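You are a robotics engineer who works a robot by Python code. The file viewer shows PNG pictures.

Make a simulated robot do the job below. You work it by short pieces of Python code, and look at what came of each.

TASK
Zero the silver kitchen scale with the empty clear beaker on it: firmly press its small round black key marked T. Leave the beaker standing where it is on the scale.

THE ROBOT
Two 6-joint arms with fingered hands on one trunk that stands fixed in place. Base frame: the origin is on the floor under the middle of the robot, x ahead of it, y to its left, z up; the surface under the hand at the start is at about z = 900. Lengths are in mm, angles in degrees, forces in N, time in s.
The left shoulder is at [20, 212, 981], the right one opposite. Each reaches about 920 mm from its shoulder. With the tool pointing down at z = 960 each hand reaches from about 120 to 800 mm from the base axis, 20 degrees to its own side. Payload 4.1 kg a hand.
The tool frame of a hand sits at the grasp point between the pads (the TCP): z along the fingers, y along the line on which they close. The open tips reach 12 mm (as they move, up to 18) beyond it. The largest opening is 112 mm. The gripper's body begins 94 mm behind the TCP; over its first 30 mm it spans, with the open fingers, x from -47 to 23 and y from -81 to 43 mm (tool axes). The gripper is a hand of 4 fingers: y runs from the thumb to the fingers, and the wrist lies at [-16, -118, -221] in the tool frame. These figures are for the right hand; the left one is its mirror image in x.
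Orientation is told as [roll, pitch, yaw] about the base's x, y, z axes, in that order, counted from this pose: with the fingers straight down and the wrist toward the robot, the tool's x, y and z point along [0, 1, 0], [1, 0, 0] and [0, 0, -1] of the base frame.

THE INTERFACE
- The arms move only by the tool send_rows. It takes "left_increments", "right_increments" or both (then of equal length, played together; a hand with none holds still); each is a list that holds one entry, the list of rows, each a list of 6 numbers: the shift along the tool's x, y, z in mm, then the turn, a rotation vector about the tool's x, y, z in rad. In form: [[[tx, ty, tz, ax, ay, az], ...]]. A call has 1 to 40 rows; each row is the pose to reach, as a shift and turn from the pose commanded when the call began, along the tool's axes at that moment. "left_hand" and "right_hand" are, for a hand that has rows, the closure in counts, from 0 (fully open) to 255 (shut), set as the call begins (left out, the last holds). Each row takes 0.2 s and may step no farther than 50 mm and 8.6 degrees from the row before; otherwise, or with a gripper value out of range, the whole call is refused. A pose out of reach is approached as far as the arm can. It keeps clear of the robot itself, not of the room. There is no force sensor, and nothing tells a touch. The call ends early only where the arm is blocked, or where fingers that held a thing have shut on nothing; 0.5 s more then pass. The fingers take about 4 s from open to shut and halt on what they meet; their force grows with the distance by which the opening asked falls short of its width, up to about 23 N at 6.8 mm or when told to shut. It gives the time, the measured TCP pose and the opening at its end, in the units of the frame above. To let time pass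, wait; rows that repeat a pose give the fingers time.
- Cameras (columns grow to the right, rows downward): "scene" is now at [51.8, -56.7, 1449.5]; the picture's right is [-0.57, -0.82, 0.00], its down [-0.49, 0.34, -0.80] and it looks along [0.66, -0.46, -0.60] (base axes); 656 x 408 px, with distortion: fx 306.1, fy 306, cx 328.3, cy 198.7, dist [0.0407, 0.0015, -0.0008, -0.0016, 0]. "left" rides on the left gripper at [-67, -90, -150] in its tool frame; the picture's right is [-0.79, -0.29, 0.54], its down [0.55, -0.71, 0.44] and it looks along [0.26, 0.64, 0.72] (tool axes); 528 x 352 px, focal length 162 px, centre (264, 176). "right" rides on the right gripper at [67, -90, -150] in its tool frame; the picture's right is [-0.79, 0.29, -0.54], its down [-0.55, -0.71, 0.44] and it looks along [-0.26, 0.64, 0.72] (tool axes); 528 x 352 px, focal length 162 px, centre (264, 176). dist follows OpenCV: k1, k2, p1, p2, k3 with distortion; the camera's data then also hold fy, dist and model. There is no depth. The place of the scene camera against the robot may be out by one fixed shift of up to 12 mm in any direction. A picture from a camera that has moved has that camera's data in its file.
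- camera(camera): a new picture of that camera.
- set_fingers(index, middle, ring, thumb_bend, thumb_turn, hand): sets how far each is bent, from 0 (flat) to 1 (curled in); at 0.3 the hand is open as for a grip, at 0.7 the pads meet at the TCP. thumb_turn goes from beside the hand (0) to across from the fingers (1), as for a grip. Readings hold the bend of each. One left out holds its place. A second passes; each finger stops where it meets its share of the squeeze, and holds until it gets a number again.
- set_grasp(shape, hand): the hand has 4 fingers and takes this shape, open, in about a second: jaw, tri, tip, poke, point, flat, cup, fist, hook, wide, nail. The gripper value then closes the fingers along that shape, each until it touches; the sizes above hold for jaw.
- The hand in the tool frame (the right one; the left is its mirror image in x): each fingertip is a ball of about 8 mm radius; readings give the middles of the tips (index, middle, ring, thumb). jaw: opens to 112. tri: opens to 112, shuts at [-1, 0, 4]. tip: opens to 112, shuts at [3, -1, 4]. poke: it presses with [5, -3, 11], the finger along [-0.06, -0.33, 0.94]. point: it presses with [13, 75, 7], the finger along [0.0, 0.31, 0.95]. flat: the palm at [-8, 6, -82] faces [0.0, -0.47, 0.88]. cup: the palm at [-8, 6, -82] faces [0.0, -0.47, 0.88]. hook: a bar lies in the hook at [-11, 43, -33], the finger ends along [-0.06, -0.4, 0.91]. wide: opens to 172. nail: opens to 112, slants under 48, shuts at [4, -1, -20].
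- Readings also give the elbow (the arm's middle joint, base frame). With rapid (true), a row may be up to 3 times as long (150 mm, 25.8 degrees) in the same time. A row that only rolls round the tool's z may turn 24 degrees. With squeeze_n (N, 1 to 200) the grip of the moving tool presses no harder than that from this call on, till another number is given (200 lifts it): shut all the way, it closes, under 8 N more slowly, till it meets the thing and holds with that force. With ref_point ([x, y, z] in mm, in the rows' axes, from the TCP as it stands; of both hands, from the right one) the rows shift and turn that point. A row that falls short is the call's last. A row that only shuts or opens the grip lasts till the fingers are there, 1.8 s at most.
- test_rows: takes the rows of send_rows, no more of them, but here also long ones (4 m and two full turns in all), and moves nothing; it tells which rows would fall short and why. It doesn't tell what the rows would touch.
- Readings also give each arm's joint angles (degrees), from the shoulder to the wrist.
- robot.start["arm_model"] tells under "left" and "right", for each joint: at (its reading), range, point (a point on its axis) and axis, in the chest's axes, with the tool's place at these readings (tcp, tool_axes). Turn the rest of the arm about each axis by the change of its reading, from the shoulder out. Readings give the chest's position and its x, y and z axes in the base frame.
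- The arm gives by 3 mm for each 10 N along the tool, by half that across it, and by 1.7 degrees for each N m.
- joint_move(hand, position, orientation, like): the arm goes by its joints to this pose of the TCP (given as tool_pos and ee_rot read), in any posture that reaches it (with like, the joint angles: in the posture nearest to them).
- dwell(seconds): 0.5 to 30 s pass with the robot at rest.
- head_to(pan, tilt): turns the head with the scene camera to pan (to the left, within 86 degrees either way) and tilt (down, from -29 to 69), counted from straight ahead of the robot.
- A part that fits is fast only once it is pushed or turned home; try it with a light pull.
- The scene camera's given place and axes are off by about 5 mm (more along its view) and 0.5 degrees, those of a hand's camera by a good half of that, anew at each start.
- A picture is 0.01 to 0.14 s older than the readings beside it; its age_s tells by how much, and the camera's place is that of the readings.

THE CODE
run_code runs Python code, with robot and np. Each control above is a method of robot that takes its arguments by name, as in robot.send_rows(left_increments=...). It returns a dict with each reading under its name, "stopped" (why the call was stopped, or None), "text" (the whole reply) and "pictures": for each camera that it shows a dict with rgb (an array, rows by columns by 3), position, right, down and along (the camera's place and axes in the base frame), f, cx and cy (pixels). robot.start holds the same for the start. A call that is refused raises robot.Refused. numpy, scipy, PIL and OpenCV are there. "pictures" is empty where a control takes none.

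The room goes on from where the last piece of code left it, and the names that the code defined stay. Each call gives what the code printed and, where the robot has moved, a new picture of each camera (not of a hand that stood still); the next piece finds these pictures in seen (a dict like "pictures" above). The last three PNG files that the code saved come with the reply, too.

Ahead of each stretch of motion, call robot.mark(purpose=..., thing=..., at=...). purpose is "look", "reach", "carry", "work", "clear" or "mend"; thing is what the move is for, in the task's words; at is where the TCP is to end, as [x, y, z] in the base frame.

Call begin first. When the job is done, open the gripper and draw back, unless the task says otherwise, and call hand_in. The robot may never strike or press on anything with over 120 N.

Request:
begin()

```text
The code runs in /workdir/runs/start0.
time_s: 0.0
left_tool_pos: [463.0, 12.1, 1127.2]
left_ee_rot: [0.0, 0.0, -26.0]
left_gripper_width: 111.6
left_shape: jaw
left_bend: [0.3, 0.3, 0.3, 0.3, 0.97]
left_fingertips: [[-12.8, 62.9, 4.2], [10.7, 63.6, 4.3], [34.4, 63.6, -0.4], [0.9, -63.8, 2.1]]
left_joint angles: [-43.2, 16.0, 0.0, 97.1, -31.9, 47.5, 29.2]
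left_elbow: [120.6, 241.5, 1340.7]
right_tool_pos: [423.3, -481.4, 1146.1]
right_ee_rot: [-0.1, 0.0, -25.9]
right_gripper_width: 111.3
right_shape: jaw
right_bend: [0.3, 0.3, 0.3, 0.3, 0.97]
right_fingertips: [[12.5, 63.2, 3.3], [-10.8, 64.1, 4.7], [-33.9, 64.1, -0.5], [-0.7, -64.1, 2.2]]
right_joint angles: [6.8, -3.1, 0.0, 93.7, -34.7, 52.7, 25.1]
right_elbow: [37.4, -342.3, 1331.8]
chest position: [0.2, 0.2, 980.9]
chest axes: [[1.0, 0.0, 0.0], [0.0, 1.0, 0.0], [0.0, 0.0, 1.0]]
head pan, tilt: [-34.7, 36.7]
at 0 s; pictures: scene, right, left
```

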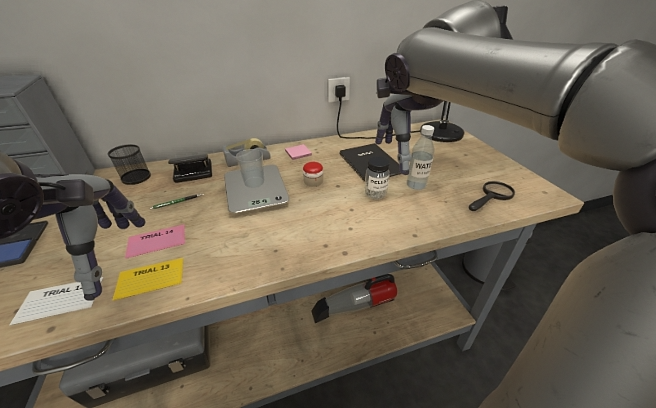

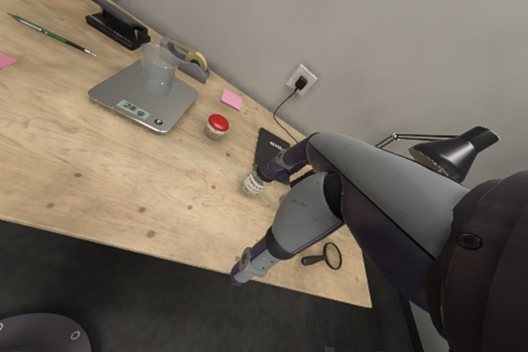

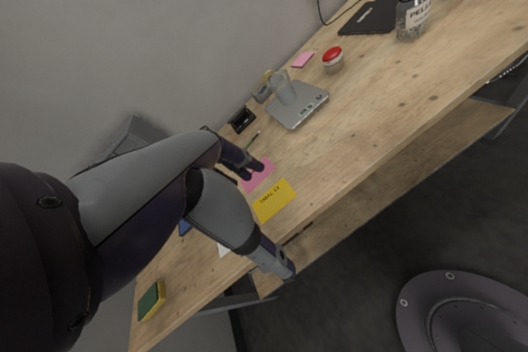

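```python
from PIL import Image
import cv2, json
S=robot.start
print(S.keys())
P=S['pictures']
for k,p in P.items():
    print(k,{a:(b if a!='rgb' else b.shape) for a,b in p.items()})
def crop(p,box,s,name):
    im=Image.fromarray(p['rgb']).crop(box)
    im=im.resize((im.width*s,im.height*s),Image.BICUBIC); im.save(name)
crop(P['scene'],(210,130,310,230),9,'s.png')
crop(P['right'],(80,30,210,150),7,'r.png')
crop(P['left'],(250,55,350,145),9,'l.png')
print(json.dumps(S['arm_model'],default=str))
```

```text
dict_keys(['stopped', 'text', 'time_s', 'left_tool_pos', 'left_ee_rot', 'left_gripper_width', 'left_shape', 'left_bend', 'left_fingertips', 'left_joint angles', 'left_elbow', 'right_tool_pos', 'right_ee_rot', 'right_gripper_width', 'right_shape', 'right_bend', 'right_fingertips', 'right_joint angles', 'right_elbow', 'chest position', 'chest axes', 'head pan, tilt', 'pictures', 'arm_model'])
scene {'position': array([  51.8,  -56.7, 1449.5]), 'right': array([-0.5692, -0.8222,  0.    ]), 'down': array([-0.4917,  0.3404, -0.8015]), 'along': array([ 0.659 , -0.4562, -0.598 ]), 'f': 306.1, 'cx': 328.3, 'cy': 198.7, 'fy': 306.0, 'dist': array([ 0.0407,  0.0015, -0.0008, -0.0016,  0.    ]), 'model': 'radial', 'age_s': 0.023, 'rgb': (408, 656, 3)}
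right {'position': array([ 373. , -382. , 1295.8]), 'right': array([-0.0895, -0.8385,  0.5376]), 'down': array([-0.8807, -0.1855, -0.4358]), 'along': array([ 0.4651, -0.5125, -0.7219]), 'f': 162.5, 'cx': 264.0, 'cy': 176.0, 'age_s': 0.027, 'rgb': (352, 528, 3)}
left {'position': array([ 355.7,   -8.3, 1278.6]), 'right': array([-0.6034, -0.5883, -0.5384]), 'down': array([-0.3976,  0.8072, -0.4363]), 'along': array([ 0.6912, -0.0492, -0.721 ]), 'f': 162.5, 'cx': 264.0, 'cy': 176.0, 'age_s': 0.025, 'rgb': (352, 528, 3)}
{"left": {"at": [-43.22, 15.98, 0.0, 97.12, -31.91, 47.48, 29.19], "range": [[-129.0, 129.0], [-84.0, 118.0], [0.0, 0.0], [2.0, 147.0], [-164.0, 164.0], [-115.0, 115.0], [-172.0, 172.0]], "point": [[20.0, 156.6, -151.4], [20.0, 211.9, 0.0], [42.4, 229.0, 108.1], [120.1, 242.8, 359.0], [190.7, 179.9, 380.0], [364.6, 79.6, 369.3], [402.4, 61.2, 313.3]], "axis": [[0.0, 0.3429, 0.9394], [0.6848, 0.6846, -0.2499], [0.0, 0.0, 0.0], [0.6848, 0.6846, -0.2499], [-0.6703, 0.7262, 0.1526], [0.7325, 0.6145, 0.2932], [-0.5409, 0.2636, 0.7987]], "slides": [false, false, false, false, false, false, false], "tcp": [463.6, 13.0, 147.9], "tool_axes": [[0.4378, 0.8991, -0.0002], [0.8991, -0.4378, -0.0001], [-0.0002, -0.0002, -1.0]]}, "right": {"at": [6.82, -3.08, 0.0, 93.66, -34.7, 52.7, 25.06], "range": [[-129.0, 129.0], [-84.0, 118.0], [0.0, 0.0], [2.0, 147.0], [-164.0, 164.0], [-115.0, 115.0], [-172.0, 172.0]], "point": [[20.0, -156.6, -151.4], [20.0, -211.9, 0.0], [14.0, -249.5, 105.0], [36.2, -341.9, 350.3], [125.8, -364.1, 379.9], [309.6, -444.9, 386.3], [347.5, -463.3, 330.4]], "axis": [[0.0, 0.3429, -0.9394], [0.1187, 0.9327, 0.3405], [0.0, 0.0, 0.0], [0.1187, 0.9327, 0.3405], [0.9929, -0.108, -0.0502], [0.0919, 0.9627, -0.2547], [0.5413, -0.2629, -0.7987]], "slides":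 [false, false, false, false, false, false, false], "tcp": [423.1, -481.7, 164.9], "tool_axes": [[0.4372, 0.8994, 0.0002], [0.8994, -0.4372, 0.0], [0.0001, 0.0002, -1.0]]}}
at 0 s; pictures: s.png, r.png, l.png
```

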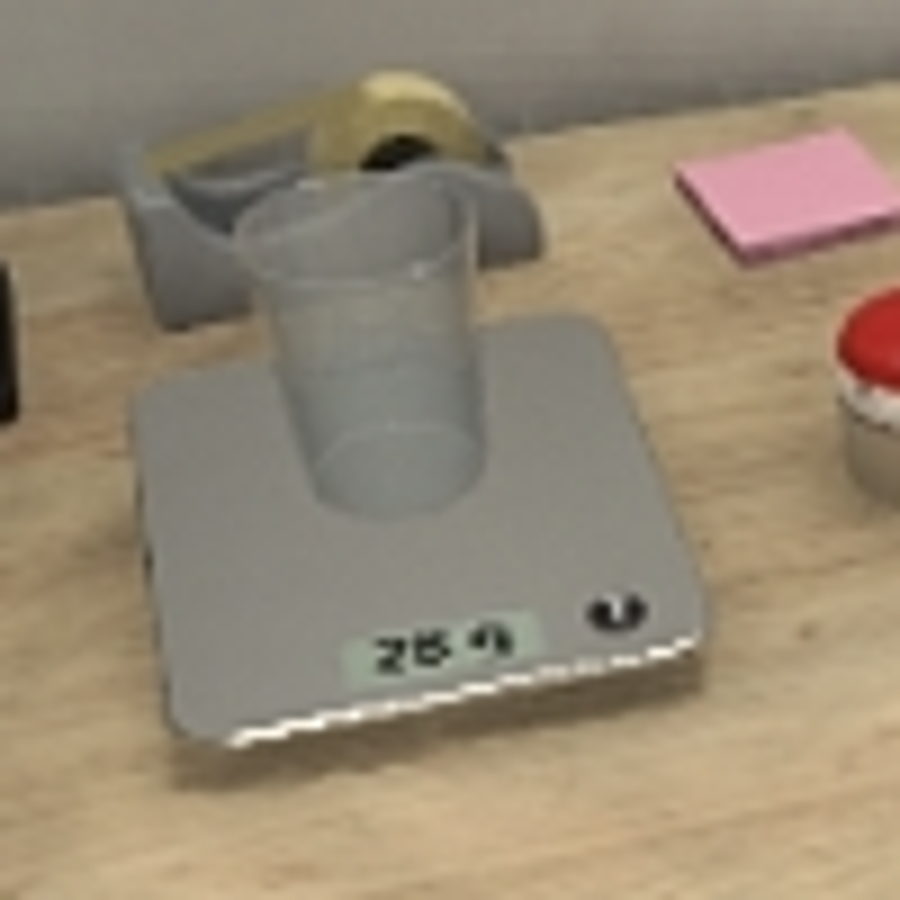

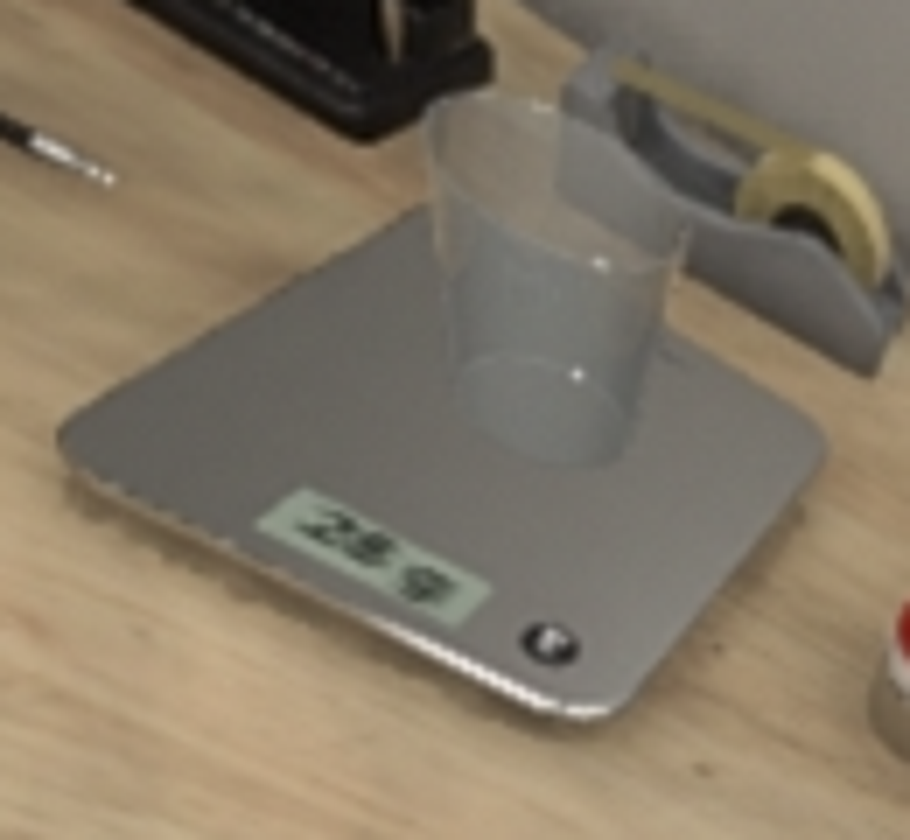

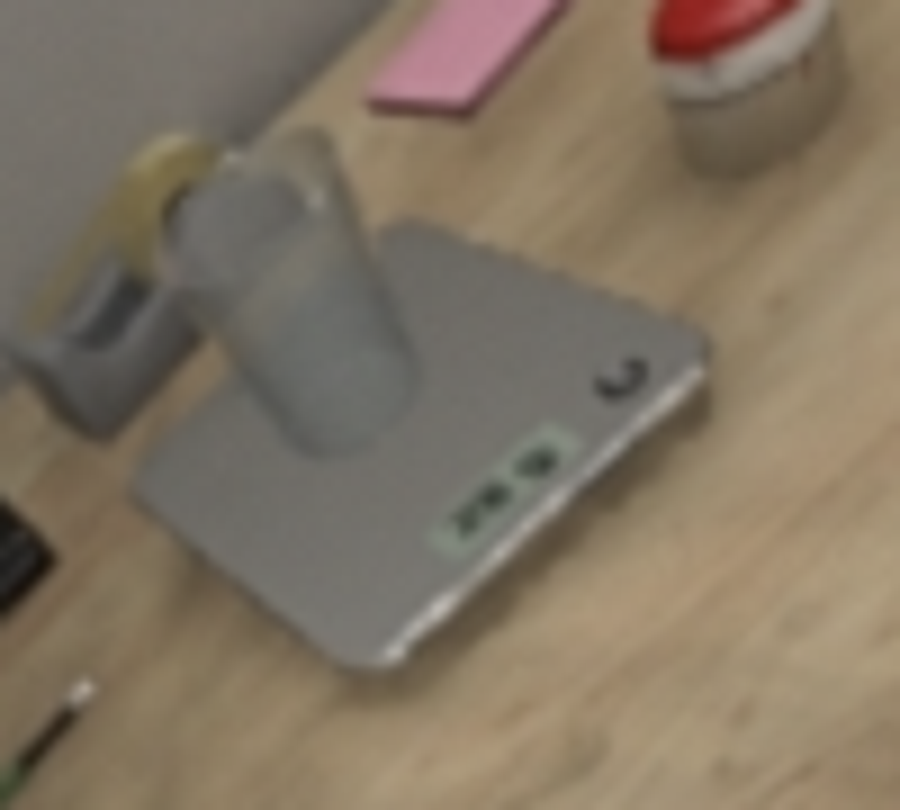

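```python
def ray(p,uv):
    u,v=uv
    K=np.array([[p['f'],0,p['cx']],[0,p.get('fy',p['f']),p['cy']],[0,0,1]])
    d=np.array(p.get('dist',np.zeros(5)),float)
    x,y=cv2.undistortPoints(np.array([[[u,v]]],float),K,d)[0,0]
    r=x*np.array(p['right'])+y*np.array(p['down'])+np.array(p['along'])
    return np.array(p['position'],float),r/np.linalg.norm(r)
def tri(rs):
    A=np.zeros((3,3));b=np.zeros(3)
    for o,d in rs:
        M=np.eye(3)-np.outer(d,d);A+=M;b+=M@o
    X=np.linalg.solve(A,b)
    return X,[np.round(np.linalg.norm(np.cross(X-o,d)),1) for o,d in rs]
def onz(p,uv,z):
    o,d=ray(p,uv);return o+d*(z-o[2])/d[2]
def proj(p,X):
    X=np.array(X,float)-p['position']
    c=np.array([X@p['right'],X@p['down'],X@p['along']])
    K=np.array([[p['f'],0,p['cx']],[0,p.get('fy',p['f']),p['cy']],[0,0,1]])
    return cv2.projectPoints(c[None],np.zeros(3),np.zeros(3),K,np.array(p.get('dist',np.zeros(5)),float))[0][0,0]
for off in (0,-0.5):
  cs=lambda x,y:(210+x/9+off,130+y/9+off)
  cr=lambda x,y:(80+x/7+off,30+y/7+off)
  cl=lambda x,y:(250+x/9+off,55+y/9+off)
  pts={'key':((616,612),(549,644),(621,380)),'disp':((443,650),(373,556),(505,488)),'bbase':((399,472),(541,410),(352,400)),'btop':((357,228),(560,180),(250,205))}
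  for n,(a,b,c) in pts.items():
    rs=[ray(P['scene'],cs(*a)),ray(P['right'],cr(*b)),ray(P['left'],cl(*c))]
    print(off,n,tri(rs),tri(rs[1:]),tri(rs[:2]))
```

```text
0 key (array([ 709.84762365, -341.89414536,  920.37430584]), [np.float64(6.2), np.float64(5.0), np.float64(1.9)]) (array([ 710.22835352, -343.21267752,  915.44526457]), [np.float64(1.7), np.float64(1.7)]) (array([ 706.9118351 , -341.83330487,  924.25869516]), [np.float64(5.5), np.float64(5.5)])
0 disp (array([ 722.63266263, -288.53994462,  921.85895335]), [np.float64(5.1), np.float64(4.4), np.float64(1.0)]) (array([ 722.52476559, -289.55708675,  918.38953663]), [np.float64(1.7), np.float64(1.7)]) (array([ 722.00316884, -288.66836892,  923.06523911]), [np.float64(4.7), np.float64(4.7)])
0 bbase (array([ 824.27194248, -318.67833411,  921.63888119]), [np.float64(5.0), np.float64(4.8), np.float64(0.2)]) (array([ 823.89711662, -319.68163201,  918.87279862]), [np.float64(2.2), np.float64(2.2)]) (array([ 824.55228536, -318.67776426,  921.55432213]), [np.float64(4.9), np.float64(4.9)])
0 btop (array([ 824.45434848, -319.24755849, 1013.88383983]), [np.float64(6.1), np.float64(3.4), np.float64(2.7)]) (array([ 823.16135985, -320.11061161, 1011.19546027]), [np.float64(0.3), np.float64(0.3)]) (array([ 827.45300892, -319.19554978, 1013.65528423]), [np.float64(4.7), np.float64(4.7)])
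-0.5 key (array([ 709.4907173 , -340.69013465,  923.00463629]), [np.float64(6.3), np.float64(5.6), np.float64(1.3)]) (array([ 709.76184768, -342.11700446,  918.20262196]), [np.float64(2.3), np.float64(2.3)]) (array([ 706.57756901, -340.61827083,  926.41035153]), [np.float64(5.8), np.float64(5.8)])
-0.5 disp (array([ 722.39072654, -287.64262381,  924.29154025]), [np.float64(5.3), np.float64(5.1), np.float64(0.3)]) (array([ 722.13996608, -288.82094443,  920.95506066]), [np.float64(2.4), np.float64(2.4)]) (array([ 721.90741833, -287.7078075 ,  924.89633957]), [np.float64(5.2), np.float64(5.2)])
-0.5 bbase (array([ 823.3819588 , -317.45137149,  924.49049219]), [np.float64(5.1), np.float64(5.6), np.float64(0.6)]) (array([ 822.84973862, -318.59604558,  921.81759117]), [np.float64(3.1), np.float64(3.1)]) (array([ 823.93651218, -317.43830739,  923.69865769]), [np.float64(5.4), np.float64(5.4)])
-0.5 btop (array([ 823.8044253 , -318.1769774 , 1015.97683397]), [np.float64(6.4), np.float64(4.3), np.float64(2.1)]) (array([ 822.35169994, -319.17834798, 1013.25484414]), [np.float64(1.1), np.float64(1.1)]) (array([ 827.23968454, -318.12122842, 1015.09398489]), [np.float64(5.3), np.float64(5.3)])
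at 0 s; pictures: none, as the robot has not moved
```

```python
from scipy.spatial.transform import Rotation as Rot
R0=np.array([[0,1,0],[1,0,0],[0,0,-1]],float).T
def Rof(rpy): return Rot.from_euler('xyz',rpy,degrees=True).as_matrix()@R0
print(Rof(S['right_ee_rot']).T)
for n,uv in {'water':(417,185),'pellets':(376,194),'red':(313,181)}.items(): print(n,onz(P['scene'],uv,905))
for n,uv in {'fl':(80+55/7,30+440/7),'fr':(80+600/7,30+725/7),'br':(80+835/7,30+440/7)}.items(): print(n,onz(P['right'],uv,917))
robot.mark(purpose='reach',thing='T key of the kitchen scale',at=[705,-345,990])
r=robot.set_grasp(shape='poke',hand='right')
print(r['text'])
```

```text
[[ 4.36801123e-01  8.99556409e-01 -1.74532837e-03]
 [ 8.99557779e-01 -4.36801788e-01  0.00000000e+00]
 [-7.62362552e-04 -1.57002371e-03 -9.99998477e-01]]
water [ 551.82538385 -743.40931978  905.        ]
pellets [ 589.00424585 -604.72993548  905.        ]
red [ 758.35897175 -485.86238122  905.        ]
fl [ 727.65853059 -209.94250562  917.        ]
fr [ 677.08091393 -364.51123371  917.        ]
br [ 878.41736224 -426.44729514  917.        ]
time_s: 1.6
left_tool_pos: [462.9, 12.1, 1127.2]
left_ee_rot: [0.0, 0.0, -26.0]
left_gripper_width: 111.6
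left_shape: jaw
left_bend: [0.3, 0.3, 0.3, 0.3, 0.97]
left_fingertips: [[-12.8, 62.9, 4.2], [10.7, 63.6, 4.3], [34.4, 63.6, -0.4], [0.9, -63.8, 2.1]]
left_joint angles: [-43.2, 16.0, 0.0, 97.1, -31.9, 47.5, 29.2]
left_elbow: [120.6, 241.5, 1340.7]
right_tool_pos: [423.3, -481.4, 1146.2]
right_ee_rot: [-0.1, 0.0, -25.9]
right_gripper_width: 0.0
right_shape: poke
right_bend: [0.68, 0.88, 0.89, 1.0, 0.92]
right_fingertips: [[5.4, 6.2, 4.3], [-11.7, -13.4, -31.6], [-27.6, -18.2, -36.1], [13.5, -0.8, -41.2]]
right_joint angles: [6.8, -3.1, 0.0, 93.7, -34.7, 52.7, 25.1]
right_elbow: [37.4, -342.3, 1331.8]
chest position: [0.2, 0.2, 980.9]
chest axes: [[1.0, 0.0, 0.0], [0.0, 1.0, 0.0], [0.0, 0.0, 1.0]]
head pan, tilt: [-34.7, 36.7]
at 2 s; pictures: scene, right
```

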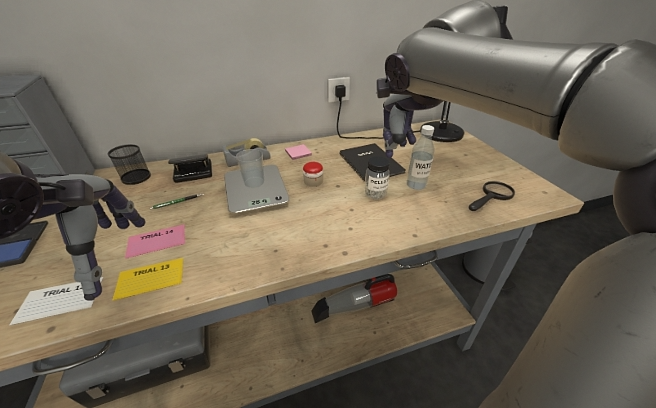

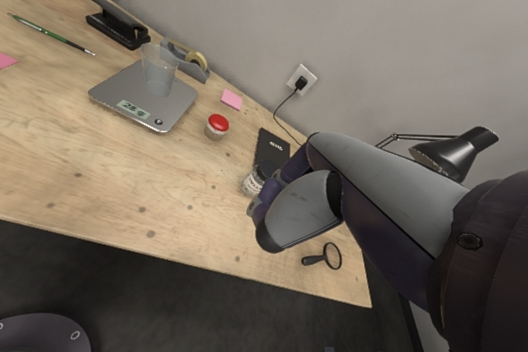

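```python
c=robot.camera(camera='right')
print(c['text'])
p=c['pictures']['right']
crop(p,(220,140,340,260),7,'r.png')
Rc=Rof(r['right_ee_rot']);pc=np.array(r['right_tool_pos'])
for t in ([5.4,6.2,4.3],[5,-3,11],[5.5,-.4,3.5]):
    print(t,(proj(p,pc+Rc@t)-[220,140]+.5)*7)
```

```text
taken
[5.4, 6.2, 4.3] [272.84790327 459.97700975]
[5, -3, 11] [236.73463368 519.91939277]
[5.5, -0.4, 3.5] [262.28486541 491.9927929 ]
at 2 s; pictures: r.png
```

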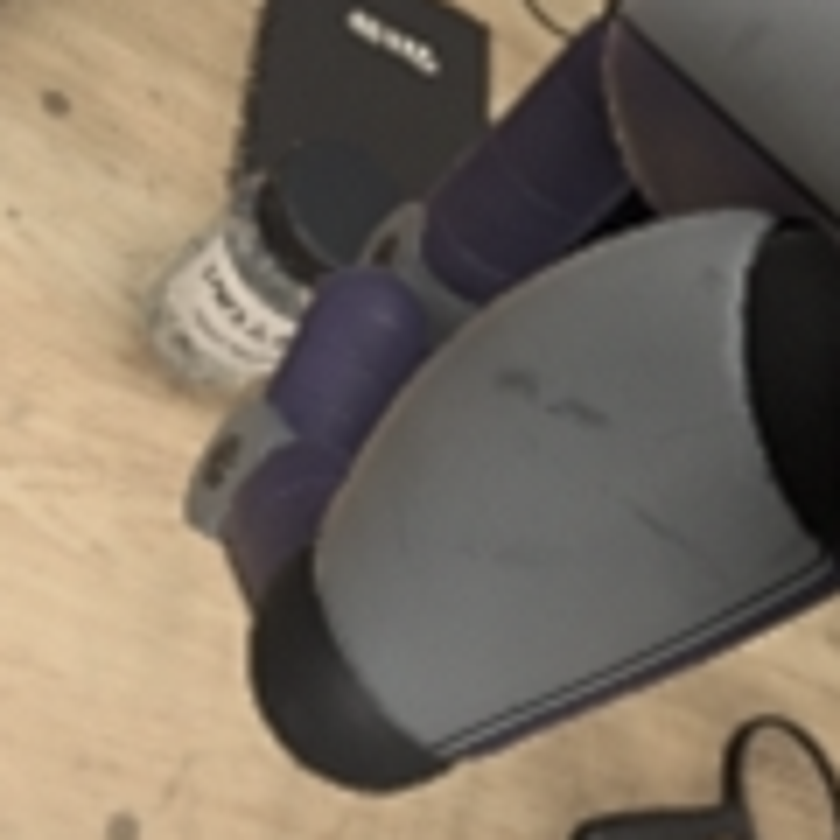

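```python
def rows_to(p0,Ra,p1,Rb,n,ctrl=None,ease=True):
    rv=Rot.from_matrix(Ra.T@Rb).as_rotvec();out=[]
    for i in range(1,n+1):
        t=i/n
        s=(1-np.cos(np.pi*t))/2 if ease else t
        p=p0+(p1-p0)*s if ctrl is None else (1-s)**2*p0+2*s*(1-s)*ctrl+s*s*p1
        out.append([float(x) for x in np.r_[Ra.T@(p-p0),rv*s]])
    return out
key=np.array([710,-343,919.])
Rg=Rof([0,-15,-26])
tipm=np.array([5.4,4,4.3])
pre=key+[0,0,55+8]-Rg@tipm
print(pre,Rg.T)
rows=rows_to(pc,Rc,pre,Rg,14,ctrl=np.array([pre[0]-40,pre[1]-20,1110]))
print(np.round(np.linalg.norm(np.diff(np.array([[0]*6]+rows)[:,:3],axis=0),axis=1)))
print(robot.test_rows(right_increments=[rows+[[float(x) for x in np.r_[Rc.T@(pre-[0,0,65]-pc),rows[-1][3:]]]]])['text'])
```

```text
[ 703.15983471 -345.67187895  985.11820487] [[ 0.43837115  0.89879405  0.        ]
 [ 0.86816838 -0.42343401  0.25881905]
 [ 0.23262502 -0.1134588  -0.96592583]]
[ 7. 19. 30. 38. 42. 43. 41. 37. 32. 27. 22. 16. 10.  3.]
every row is in reach
right fingertips at the last pose, as now bent (base frame): [[712.0, -343.0, 917.0], [680.0, -347.0, 946.0], [667.0, -359.0, 950.0], [699.0, -329.0, 959.0]]
at 2 s; pictures: scene
```

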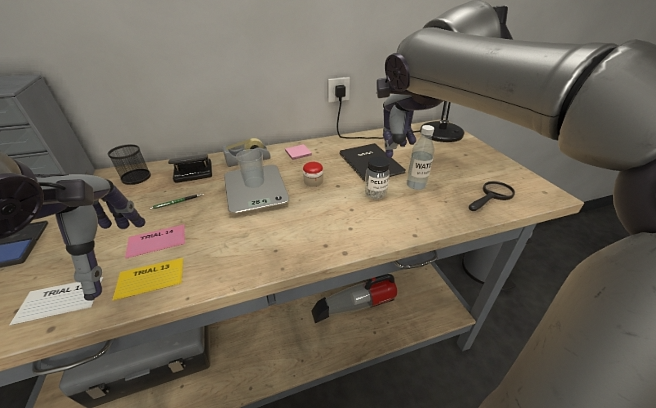

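```python
robot.mark(purpose='reach',thing='T key of the kitchen scale',at=[float(x) for x in pre])
r1=robot.send_rows(right_increments=[rows])
print(r1['text'])
Q={k:robot.camera(camera=k)['pictures'][k] for k in ('scene','right','left')}
crop(Q['scene'],(210,130,310,230),9,'s.png')
crop(Q['right'],(160,160,290,290),7,'r.png')
crop(Q['left'],(260,45,360,135),9,'l.png')
```

```text
time_s: 4.8
left_tool_pos: [463.0, 12.1, 1127.2]
left_ee_rot: [0.0, 0.0, -26.0]
left_gripper_width: 111.6
left_shape: jaw
left_bend: [0.3, 0.3, 0.3, 0.3, 0.97]
left_fingertips: [[-12.8, 62.9, 4.2], [10.7, 63.6, 4.3], [34.4, 63.6, -0.4], [0.9, -63.8, 2.1]]
left_joint angles: [-43.2, 16.0, 0.0, 97.1, -31.9, 47.5, 29.2]
left_elbow: [120.6, 241.5, 1340.7]
right_tool_pos: [703.2, -345.2, 984.2]
right_ee_rot: [0.3, -15.0, -26.1]
right_gripper_width: 0.0
right_shape: poke
right_bend: [0.72, 0.91, 0.94, 1.0, 1.0]
right_fingertips: [[5.8, -0.8, 2.5], [-11.1, -16.3, -34.9], [-27.2, -21.4, -44.5], [6.7, -2.6, -44.9]]
right_joint angles: [1.4, 33.7, 0.0, 92.9, -96.9, 31.3, 96.2]
right_elbow: [257.1, -316.6, 1250.2]
right joints allow a turn about the tool's z of: [70.0, -20.0]
chest position: [0.2, 0.2, 980.9]
chest axes: [[1.0, 0.0, 0.0], [0.0, 1.0, 0.0], [0.0, 0.0, 1.0]]
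head pan, tilt: [-34.7, 36.7]
at 5 s; pictures: scene, right, s.png, r.png, l.png
```

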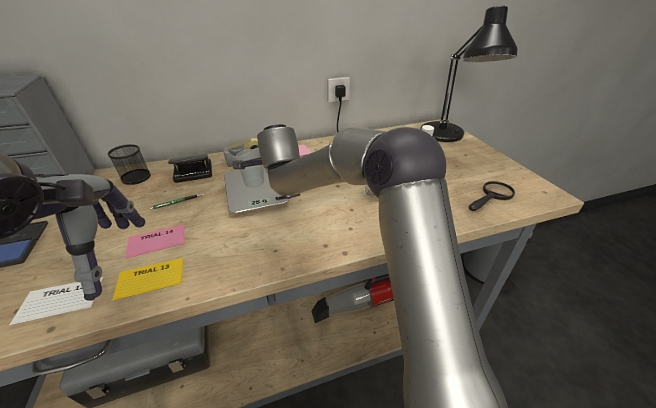

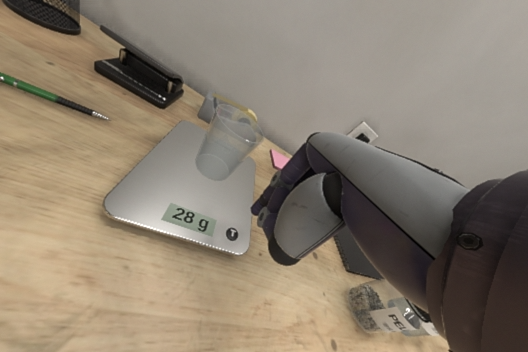

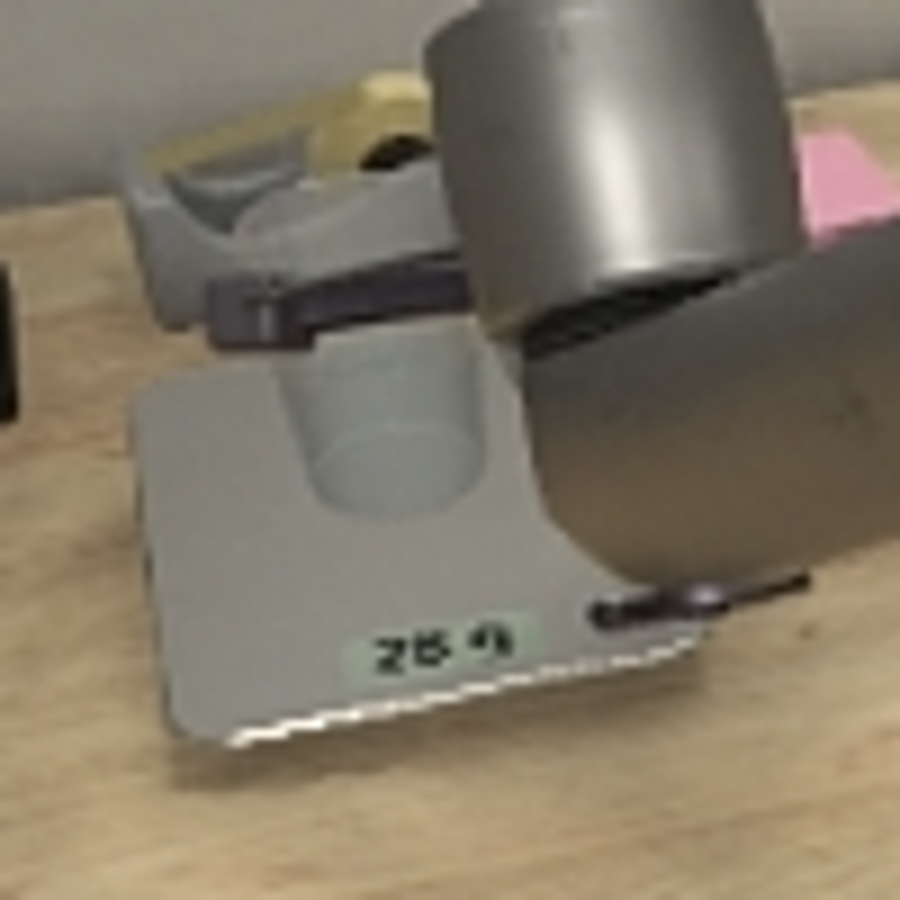

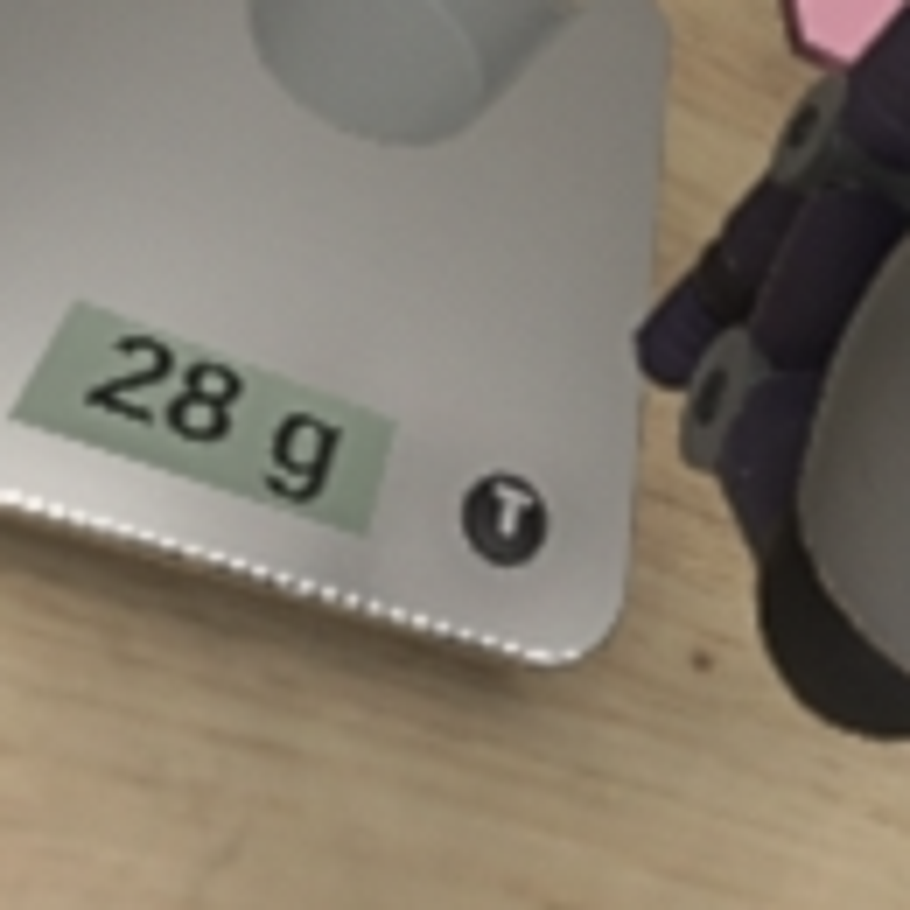

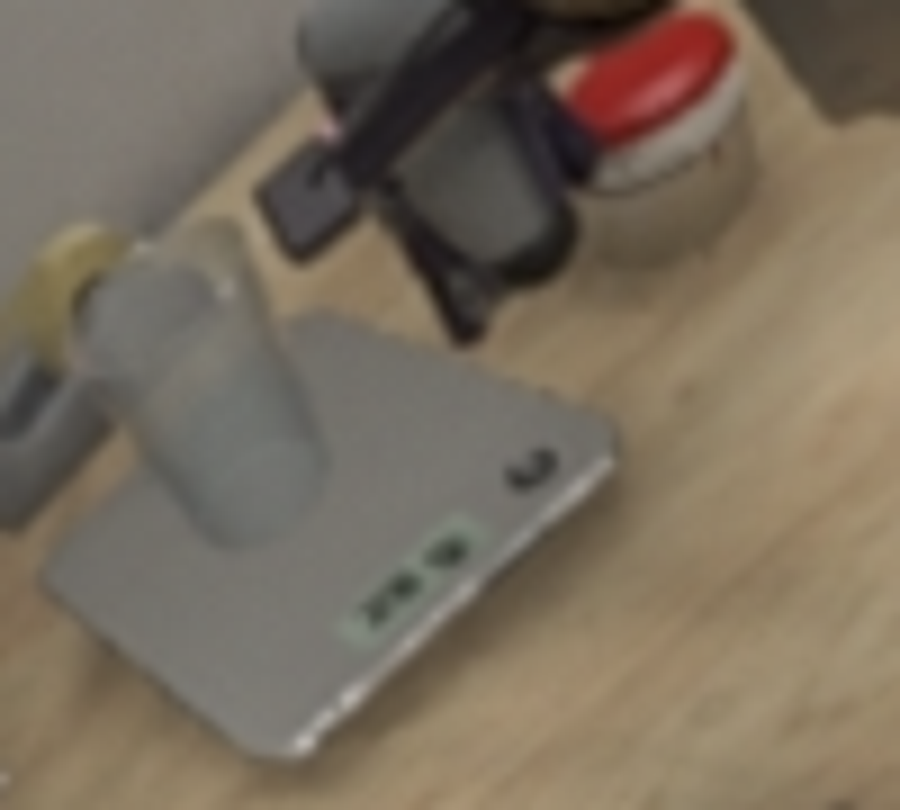

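```python
R1=Rof(r1['right_ee_rot']);p1=np.array(r1['right_tool_pos']);tip=np.array(r1['right_fingertips'][0])
T=p1+R1@tip;print('tip',T)
for off in (0,-0.5):
  cs=lambda x,y:(210+x/9+off,130+y/9+off)
  cr=lambda x,y:(80+x/7+off,30+y/7+off)
  cl=lambda x,y:(250+x/9+off,55+y/9+off)
  cq=lambda x,y:(160+x/7+off,160+y/7+off)
  print('tip px',(proj(Q['right'],T)-160-off)*7,(proj(Q['left'],T)-[260,45]-off)*9)
  for n,(a,b,c,d) in {'key':((616,610),(550,642),(620,378),(507,518)),'disp':((443,650),(373,556),(505,488),(208,414))}.items():
    rs=[ray(P['right'],cr(*b)),ray(Q['right'],cq(*d)),ray(P['left'],cl(*c)),ray(P['scene'],cs(*a))]
    print(off,n,tri(rs[:2]),tri(rs[:3]),tri(rs))
  for b,d in [((303,487),(78,298)),((254,524),(8,416)),((493,585),(397,420)),((455,628),(368,537)),((703,769),(701,660))]:
    print(tri([ray(P['right'],cr(*b)),ray(Q['right'],cq(*d))]))
  for z in (915,920,925): print(z,onz(Q['right'],cq(507,518),z),np.linalg.norm(onz(Q['right'],cq(462,518),z)-onz(Q['right'],cq(549,522),z)))
```

```text
tip [ 705.63742871 -339.92099725  981.60749711]
tip px [675.07732619 339.57792102] [481.32469123 320.41540529]
0 key (array([ 703.48686885, -343.6409669 ,  920.26277774]), [np.float64(1.1), np.float64(1.1)]) (array([ 705.9865132 , -342.76246204,  919.28176208]), [np.float64(1.2), np.float64(3.1), np.float64(3.8)]) (array([ 704.80233058, -340.57508937,  924.57291923]), [np.float64(4.7), np.float64(3.9), np.float64(3.3), np.float64(6.8)])
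0 disp (array([ 721.35324536, -289.20673744,  916.33603603]), [np.float64(0.7), np.float64(0.7)]) (array([ 720.99411525, -288.94239034,  918.90238484]), [np.float64(1.3), np.float64(1.7), np.float64(2.4)]) (array([ 719.80627968, -287.70086592,  923.36887561]), [np.float64(4.2), np.float64(2.6), np.float64(1.1), np.float64(5.7)])
(array([ 739.64354495, -266.22997243,  918.44571067]), [np.float64(0.7), np.float64(0.7)])
(array([ 717.2401686 , -259.13909462,  918.21837888]), [np.float64(0.8), np.float64(0.8)])
(array([ 722.38435039, -322.99419852,  919.04136236]), [np.float64(1.1), np.float64(1.1)])
(array([ 699.72603048, -316.78088318,  917.82111031]), [np.float64(0.6), np.float64(0.6)])
(array([ 682.18765661, -399.1635155 ,  900.35538555]), [np.float64(0.8), np.float64(0.8)])
915 [ 704.79289834 -345.95842772  915.        ] 19.01675859005668
920 [ 702.55837408 -342.94592308  920.        ] 18.519718375993566
925 [ 700.32384981 -339.93341843  925.        ] 18.022678161930394
tip px [678.57732619 343.07792102] [485.82469123 324.91540529]
-0.5 key (array([ 703.77116168, -342.46080215,  921.14535686]), [np.float64(1.1), np.float64(1.1)]) (array([ 705.79245112, -341.47587427,  921.54142116]), [np.float64(1.6), np.float64(3.0), np.float64(4.1)]) (array([ 704.59008748, -339.25319856,  926.90673897]), [np.float64(5.2), np.float64(4.1), np.float64(3.0), np.float64(6.9)])
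-0.5 disp (array([ 721.39046409, -288.27418175,  917.41288273]), [np.float64(0.7), np.float64(0.7)]) (array([ 720.47190374, -287.98666396,  921.4344208 ]), [np.float64(1.9), np.float64(2.0), np.float64(3.2)]) (array([ 719.31991112, -286.66040227,  925.89623698]), [np.float64(4.9), np.float64(3.0), np.float64(1.2), np.float64(5.8)])
(array([ 739.50141677, -265.41719107,  919.62212268]), [np.float64(0.7), np.float64(0.7)])
(array([ 717.14634117, -258.40829423,  919.41870605]), [np.float64(0.8), np.float64(0.8)])
(array([ 722.55421677, -321.8823291 ,  919.98722921]), [np.float64(1.1), np.float64(1.1)])
(array([ 699.93238607, -315.73327552,  918.78830581]), [np.float64(0.6), np.float64(0.6)])
(array([ 682.69491366, -397.73326457,  901.20366892]), [np.float64(0.9), np.float64(0.9)])
915 [ 705.46698915 -345.27098996  915.        ] 18.98333229812211
920 [ 703.2148462  -342.27645285  920.        ] 18.487165745635902
925 [ 700.96270325 -339.28191573  925.        ] 17.99099919314975
at 5 s; pictures: none, as the robot has not moved
```

```python
key=np.array([704.3,-342.8,921.])
dxy=(key-T)[:2]
zs=[975,961,946,936,930,926,923]
fr=[.25,.65,.95,1,1,1,1]
rows=[[float(x) for x in np.r_[Rg.T@np.r_[dxy*f,z-T[2]],0,0,0]] for z,f in zip(zs,fr)]
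goal=p1+np.r_[dxy,zs[-1]-T[2]]
robot.mark(purpose='work',thing='T key of the kitchen scale',at=[float(x) for x in goal])
r2=robot.send_rows(right_increments=[rows])
robot.mark(purpose='clear',thing='T key of the kitchen scale',at=[float(x) for x in goal+[0,0,50]])
r3=robot.send_rows(right_increments=[[[float(x) for x in np.r_[Rg.T@[0,0,z],0,0,0]] for z in (8,22,39,50)]])
print(goal)
for q in (r2,r3):
    print(q['stopped'],q['time_s'],q['right_tool_pos'],q['right_ee_rot'],q['right_bend'],q['right_fingertips'][0],np.array(q['right_tool_pos'])+Rof(q['right_ee_rot'])@q['right_fingertips'][0],list(q['pictures']))
crop(r2['pictures']['right'],(160,130,290,260),7,'a.png')
crop(r3['pictures']['right'],(160,150,290,280),7,'b.png')
```

```text
[ 701.86257129 -348.07900275  925.59250289]
None 6.3 [701.6, -349.5, 930.2] [0.4, -15.3, -26.2] [0.72, 0.91, 0.94, 1.0, 1.0] [5.8, -0.8, 2.5] [ 704.05831595 -344.22621144  927.61662297] []
None 7.6 [701.0, -347.8, 975.1] [0.3, -15.0, -26.1] [0.71, 0.91, 0.94, 1.0, 1.0] [6.2, -0.3, 3.9] [ 704.37524694 -342.52685242  971.28665203] []
Traceback (most recent call last):
  File "code8", line 15, in <module>
    crop(r2['pictures']['right'],(160,130,290,260),7,'a.png')
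         ~~~~~~~~~~~~~~^^^^^^^^^
KeyError: 'right'
at 8 s; pictures: scene, right
```

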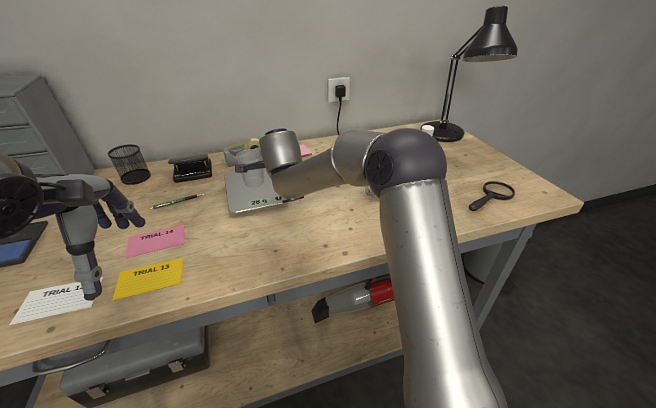

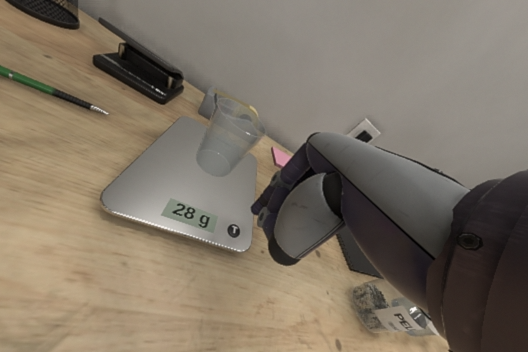

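```python
print(r2['text'])
d=robot.dwell(seconds=1.5)
print(d['right_tool_pos'],d['right_ee_rot'],d['right_fingertips'])
Q2={k:robot.camera(camera=k)['pictures'][k] for k in ('right','left')}
crop(Q2['right'],(160,160,290,290),7,'r.png')
crop(Q2['left'],(260,45,360,135),9,'l.png')
```

```text
time_s: 6.3
left_tool_pos: [462.8, 12.2, 1127.2]
left_ee_rot: [0.0, 0.0, -26.0]
left_gripper_width: 111.6
left_shape: jaw
left_bend: [0.3, 0.3, 0.3, 0.3, 0.97]
left_fingertips: [[-12.8, 62.9, 4.2], [10.7, 63.6, 4.3], [34.4, 63.6, -0.4], [0.9, -63.8, 2.1]]
left_joint angles: [-43.2, 16.0, 0.0, 97.1, -31.9, 47.5, 29.2]
left_elbow: [120.6, 241.5, 1340.7]
right_tool_pos: [701.6, -349.5, 930.2]
right_ee_rot: [0.4, -15.3, -26.2]
right_gripper_width: 0.0
right_shape: poke
right_bend: [0.72, 0.91, 0.94, 1.0, 1.0]
right_fingertips: [[5.8, -0.8, 2.5], [-11.1, -16.3, -34.9], [-27.2, -21.4, -44.5], [6.7, -2.6, -44.9]]
right_joint angles: [5.8, 36.7, 0.0, 97.2, -113.6, 29.9, 112.2]
right_elbow: [271.8, -331.4, 1230.9]
right joints allow a turn about the tool's z of: [80.0, -30.0]
chest position: [0.1, 0.3, 980.9]
chest axes: [[1.0, 0.0, 0.0001], [0.0, 1.0, -0.0001], [-0.0001, 0.0001, 1.0]]
head pan, tilt: [-34.7, 36.7]
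[700.6, -347.9, 975.3] [0.3, -14.9, -26.1] [[6.2, -0.3, 3.9], [-11.1, -16.3, -34.9], [-27.2, -21.4, -44.5], [6.7, -2.6, -44.9]]
at 9 s; pictures: scene, r.png, l.png
```

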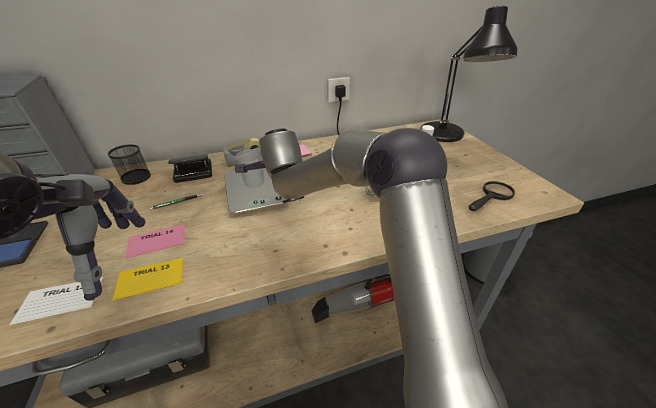

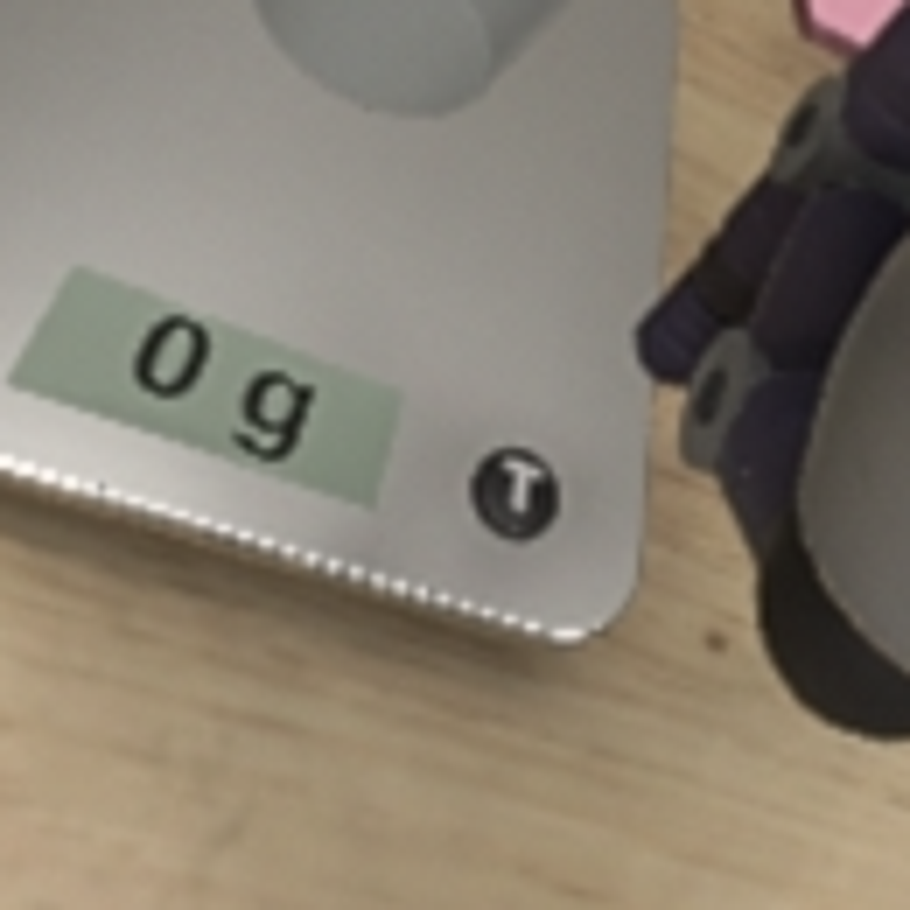

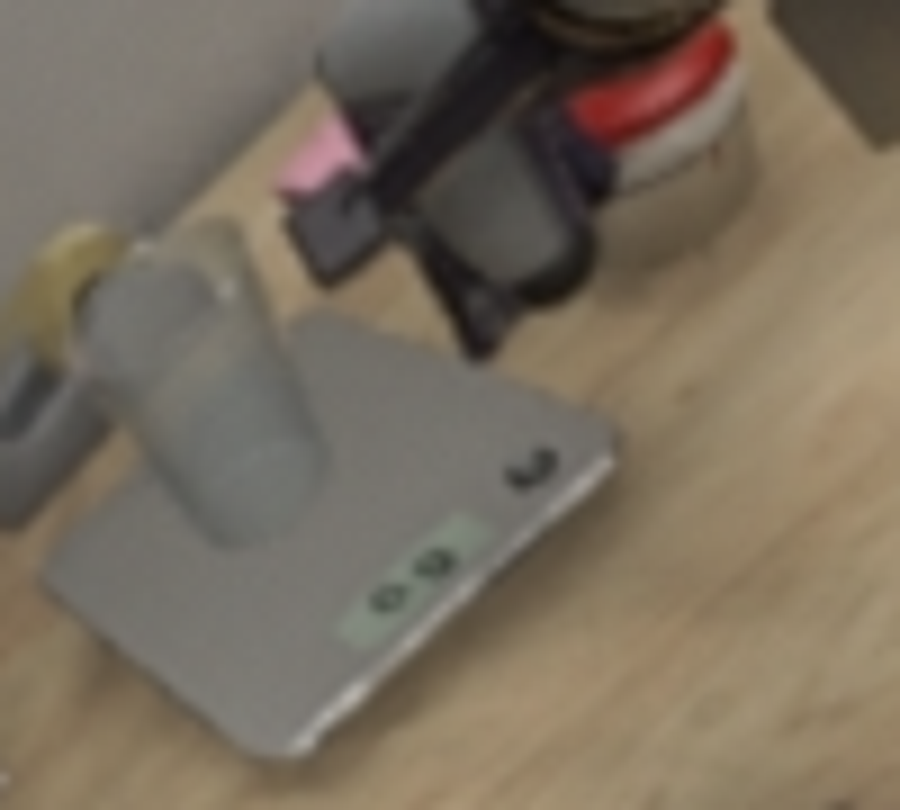

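```python
pn=np.array(d['right_tool_pos']);end=np.array([570,-400,1090.])
rows=rows_to(pn,Rg,end,Rof([0,-6,-26]),8,ctrl=pn+[-30,-10,80])
t=robot.test_rows(right_increments=[rows])['text'];print(t)
if 'every row is in reach' in t:
    robot.mark(purpose='clear',thing='kitchen scale',at=[float(x) for x in end])
    r4=robot.send_rows(right_increments=[rows],right_hand=0)
    r5=robot.set_grasp(shape='jaw',hand='right')
    print(r4['stopped'],r5['right_tool_pos'],r5['right_gripper_width'])
Q3={k:robot.camera(camera=k)['pictures'][k] for k in ('scene','right')}
crop(Q3['scene'],(210,130,310,230),9,'s.png')
```

```text
every row is in reach
right fingertips at the last pose, as now bent (base frame): [[574.0, -396.0, 1087.0], [549.0, -402.0, 1124.0], [536.0, -414.0, 1133.0], [567.0, -391.0, 1135.0]]
None [570.9, -401.0, 1090.4] 105.9
at 12 s; pictures: scene, right, s.png
```

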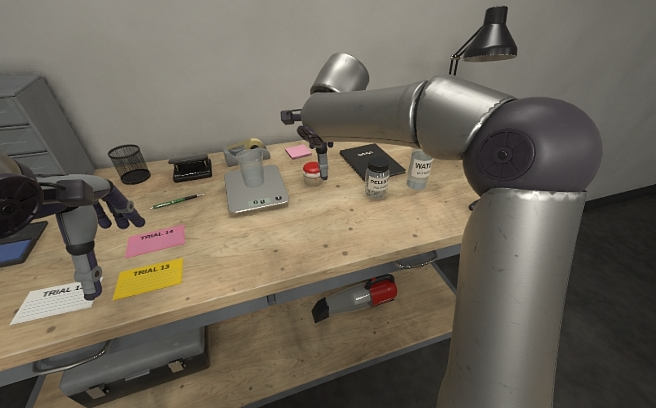

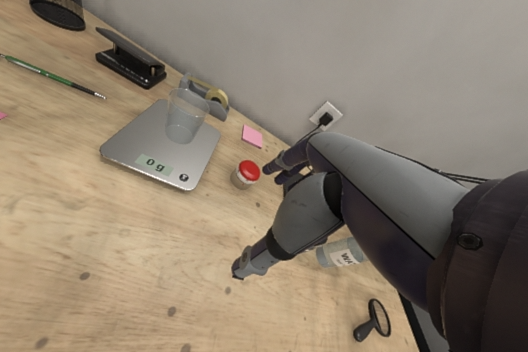

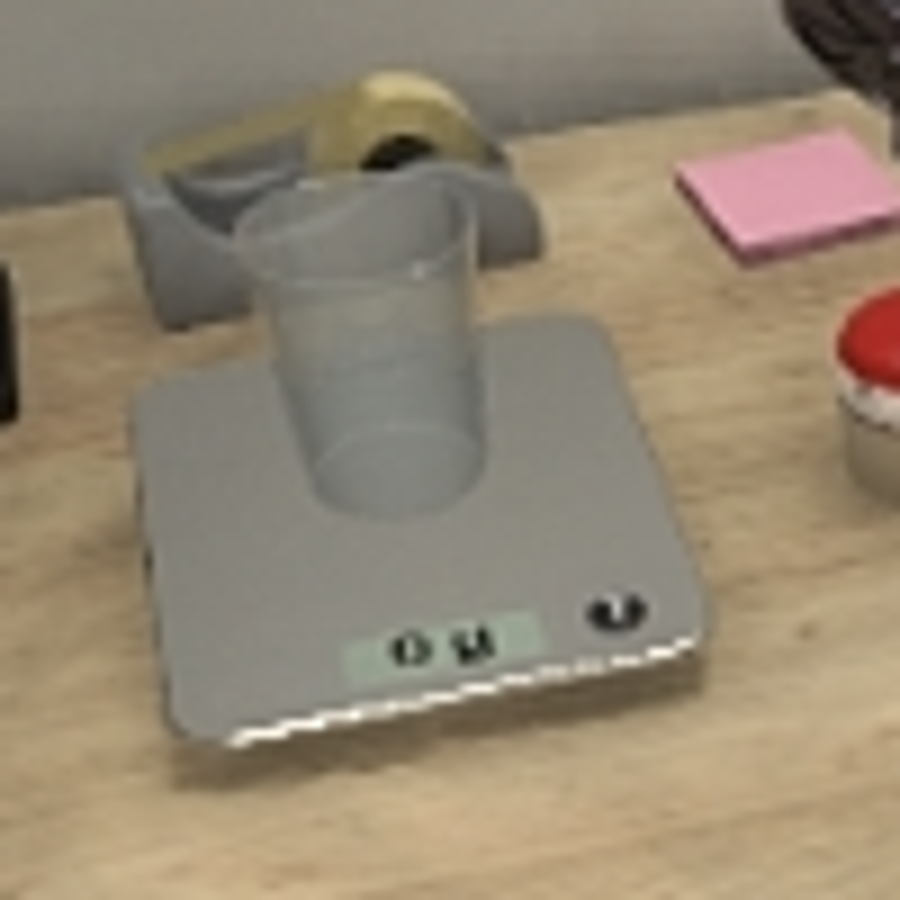

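Request:
hand_in()

```text
Handed in.
```

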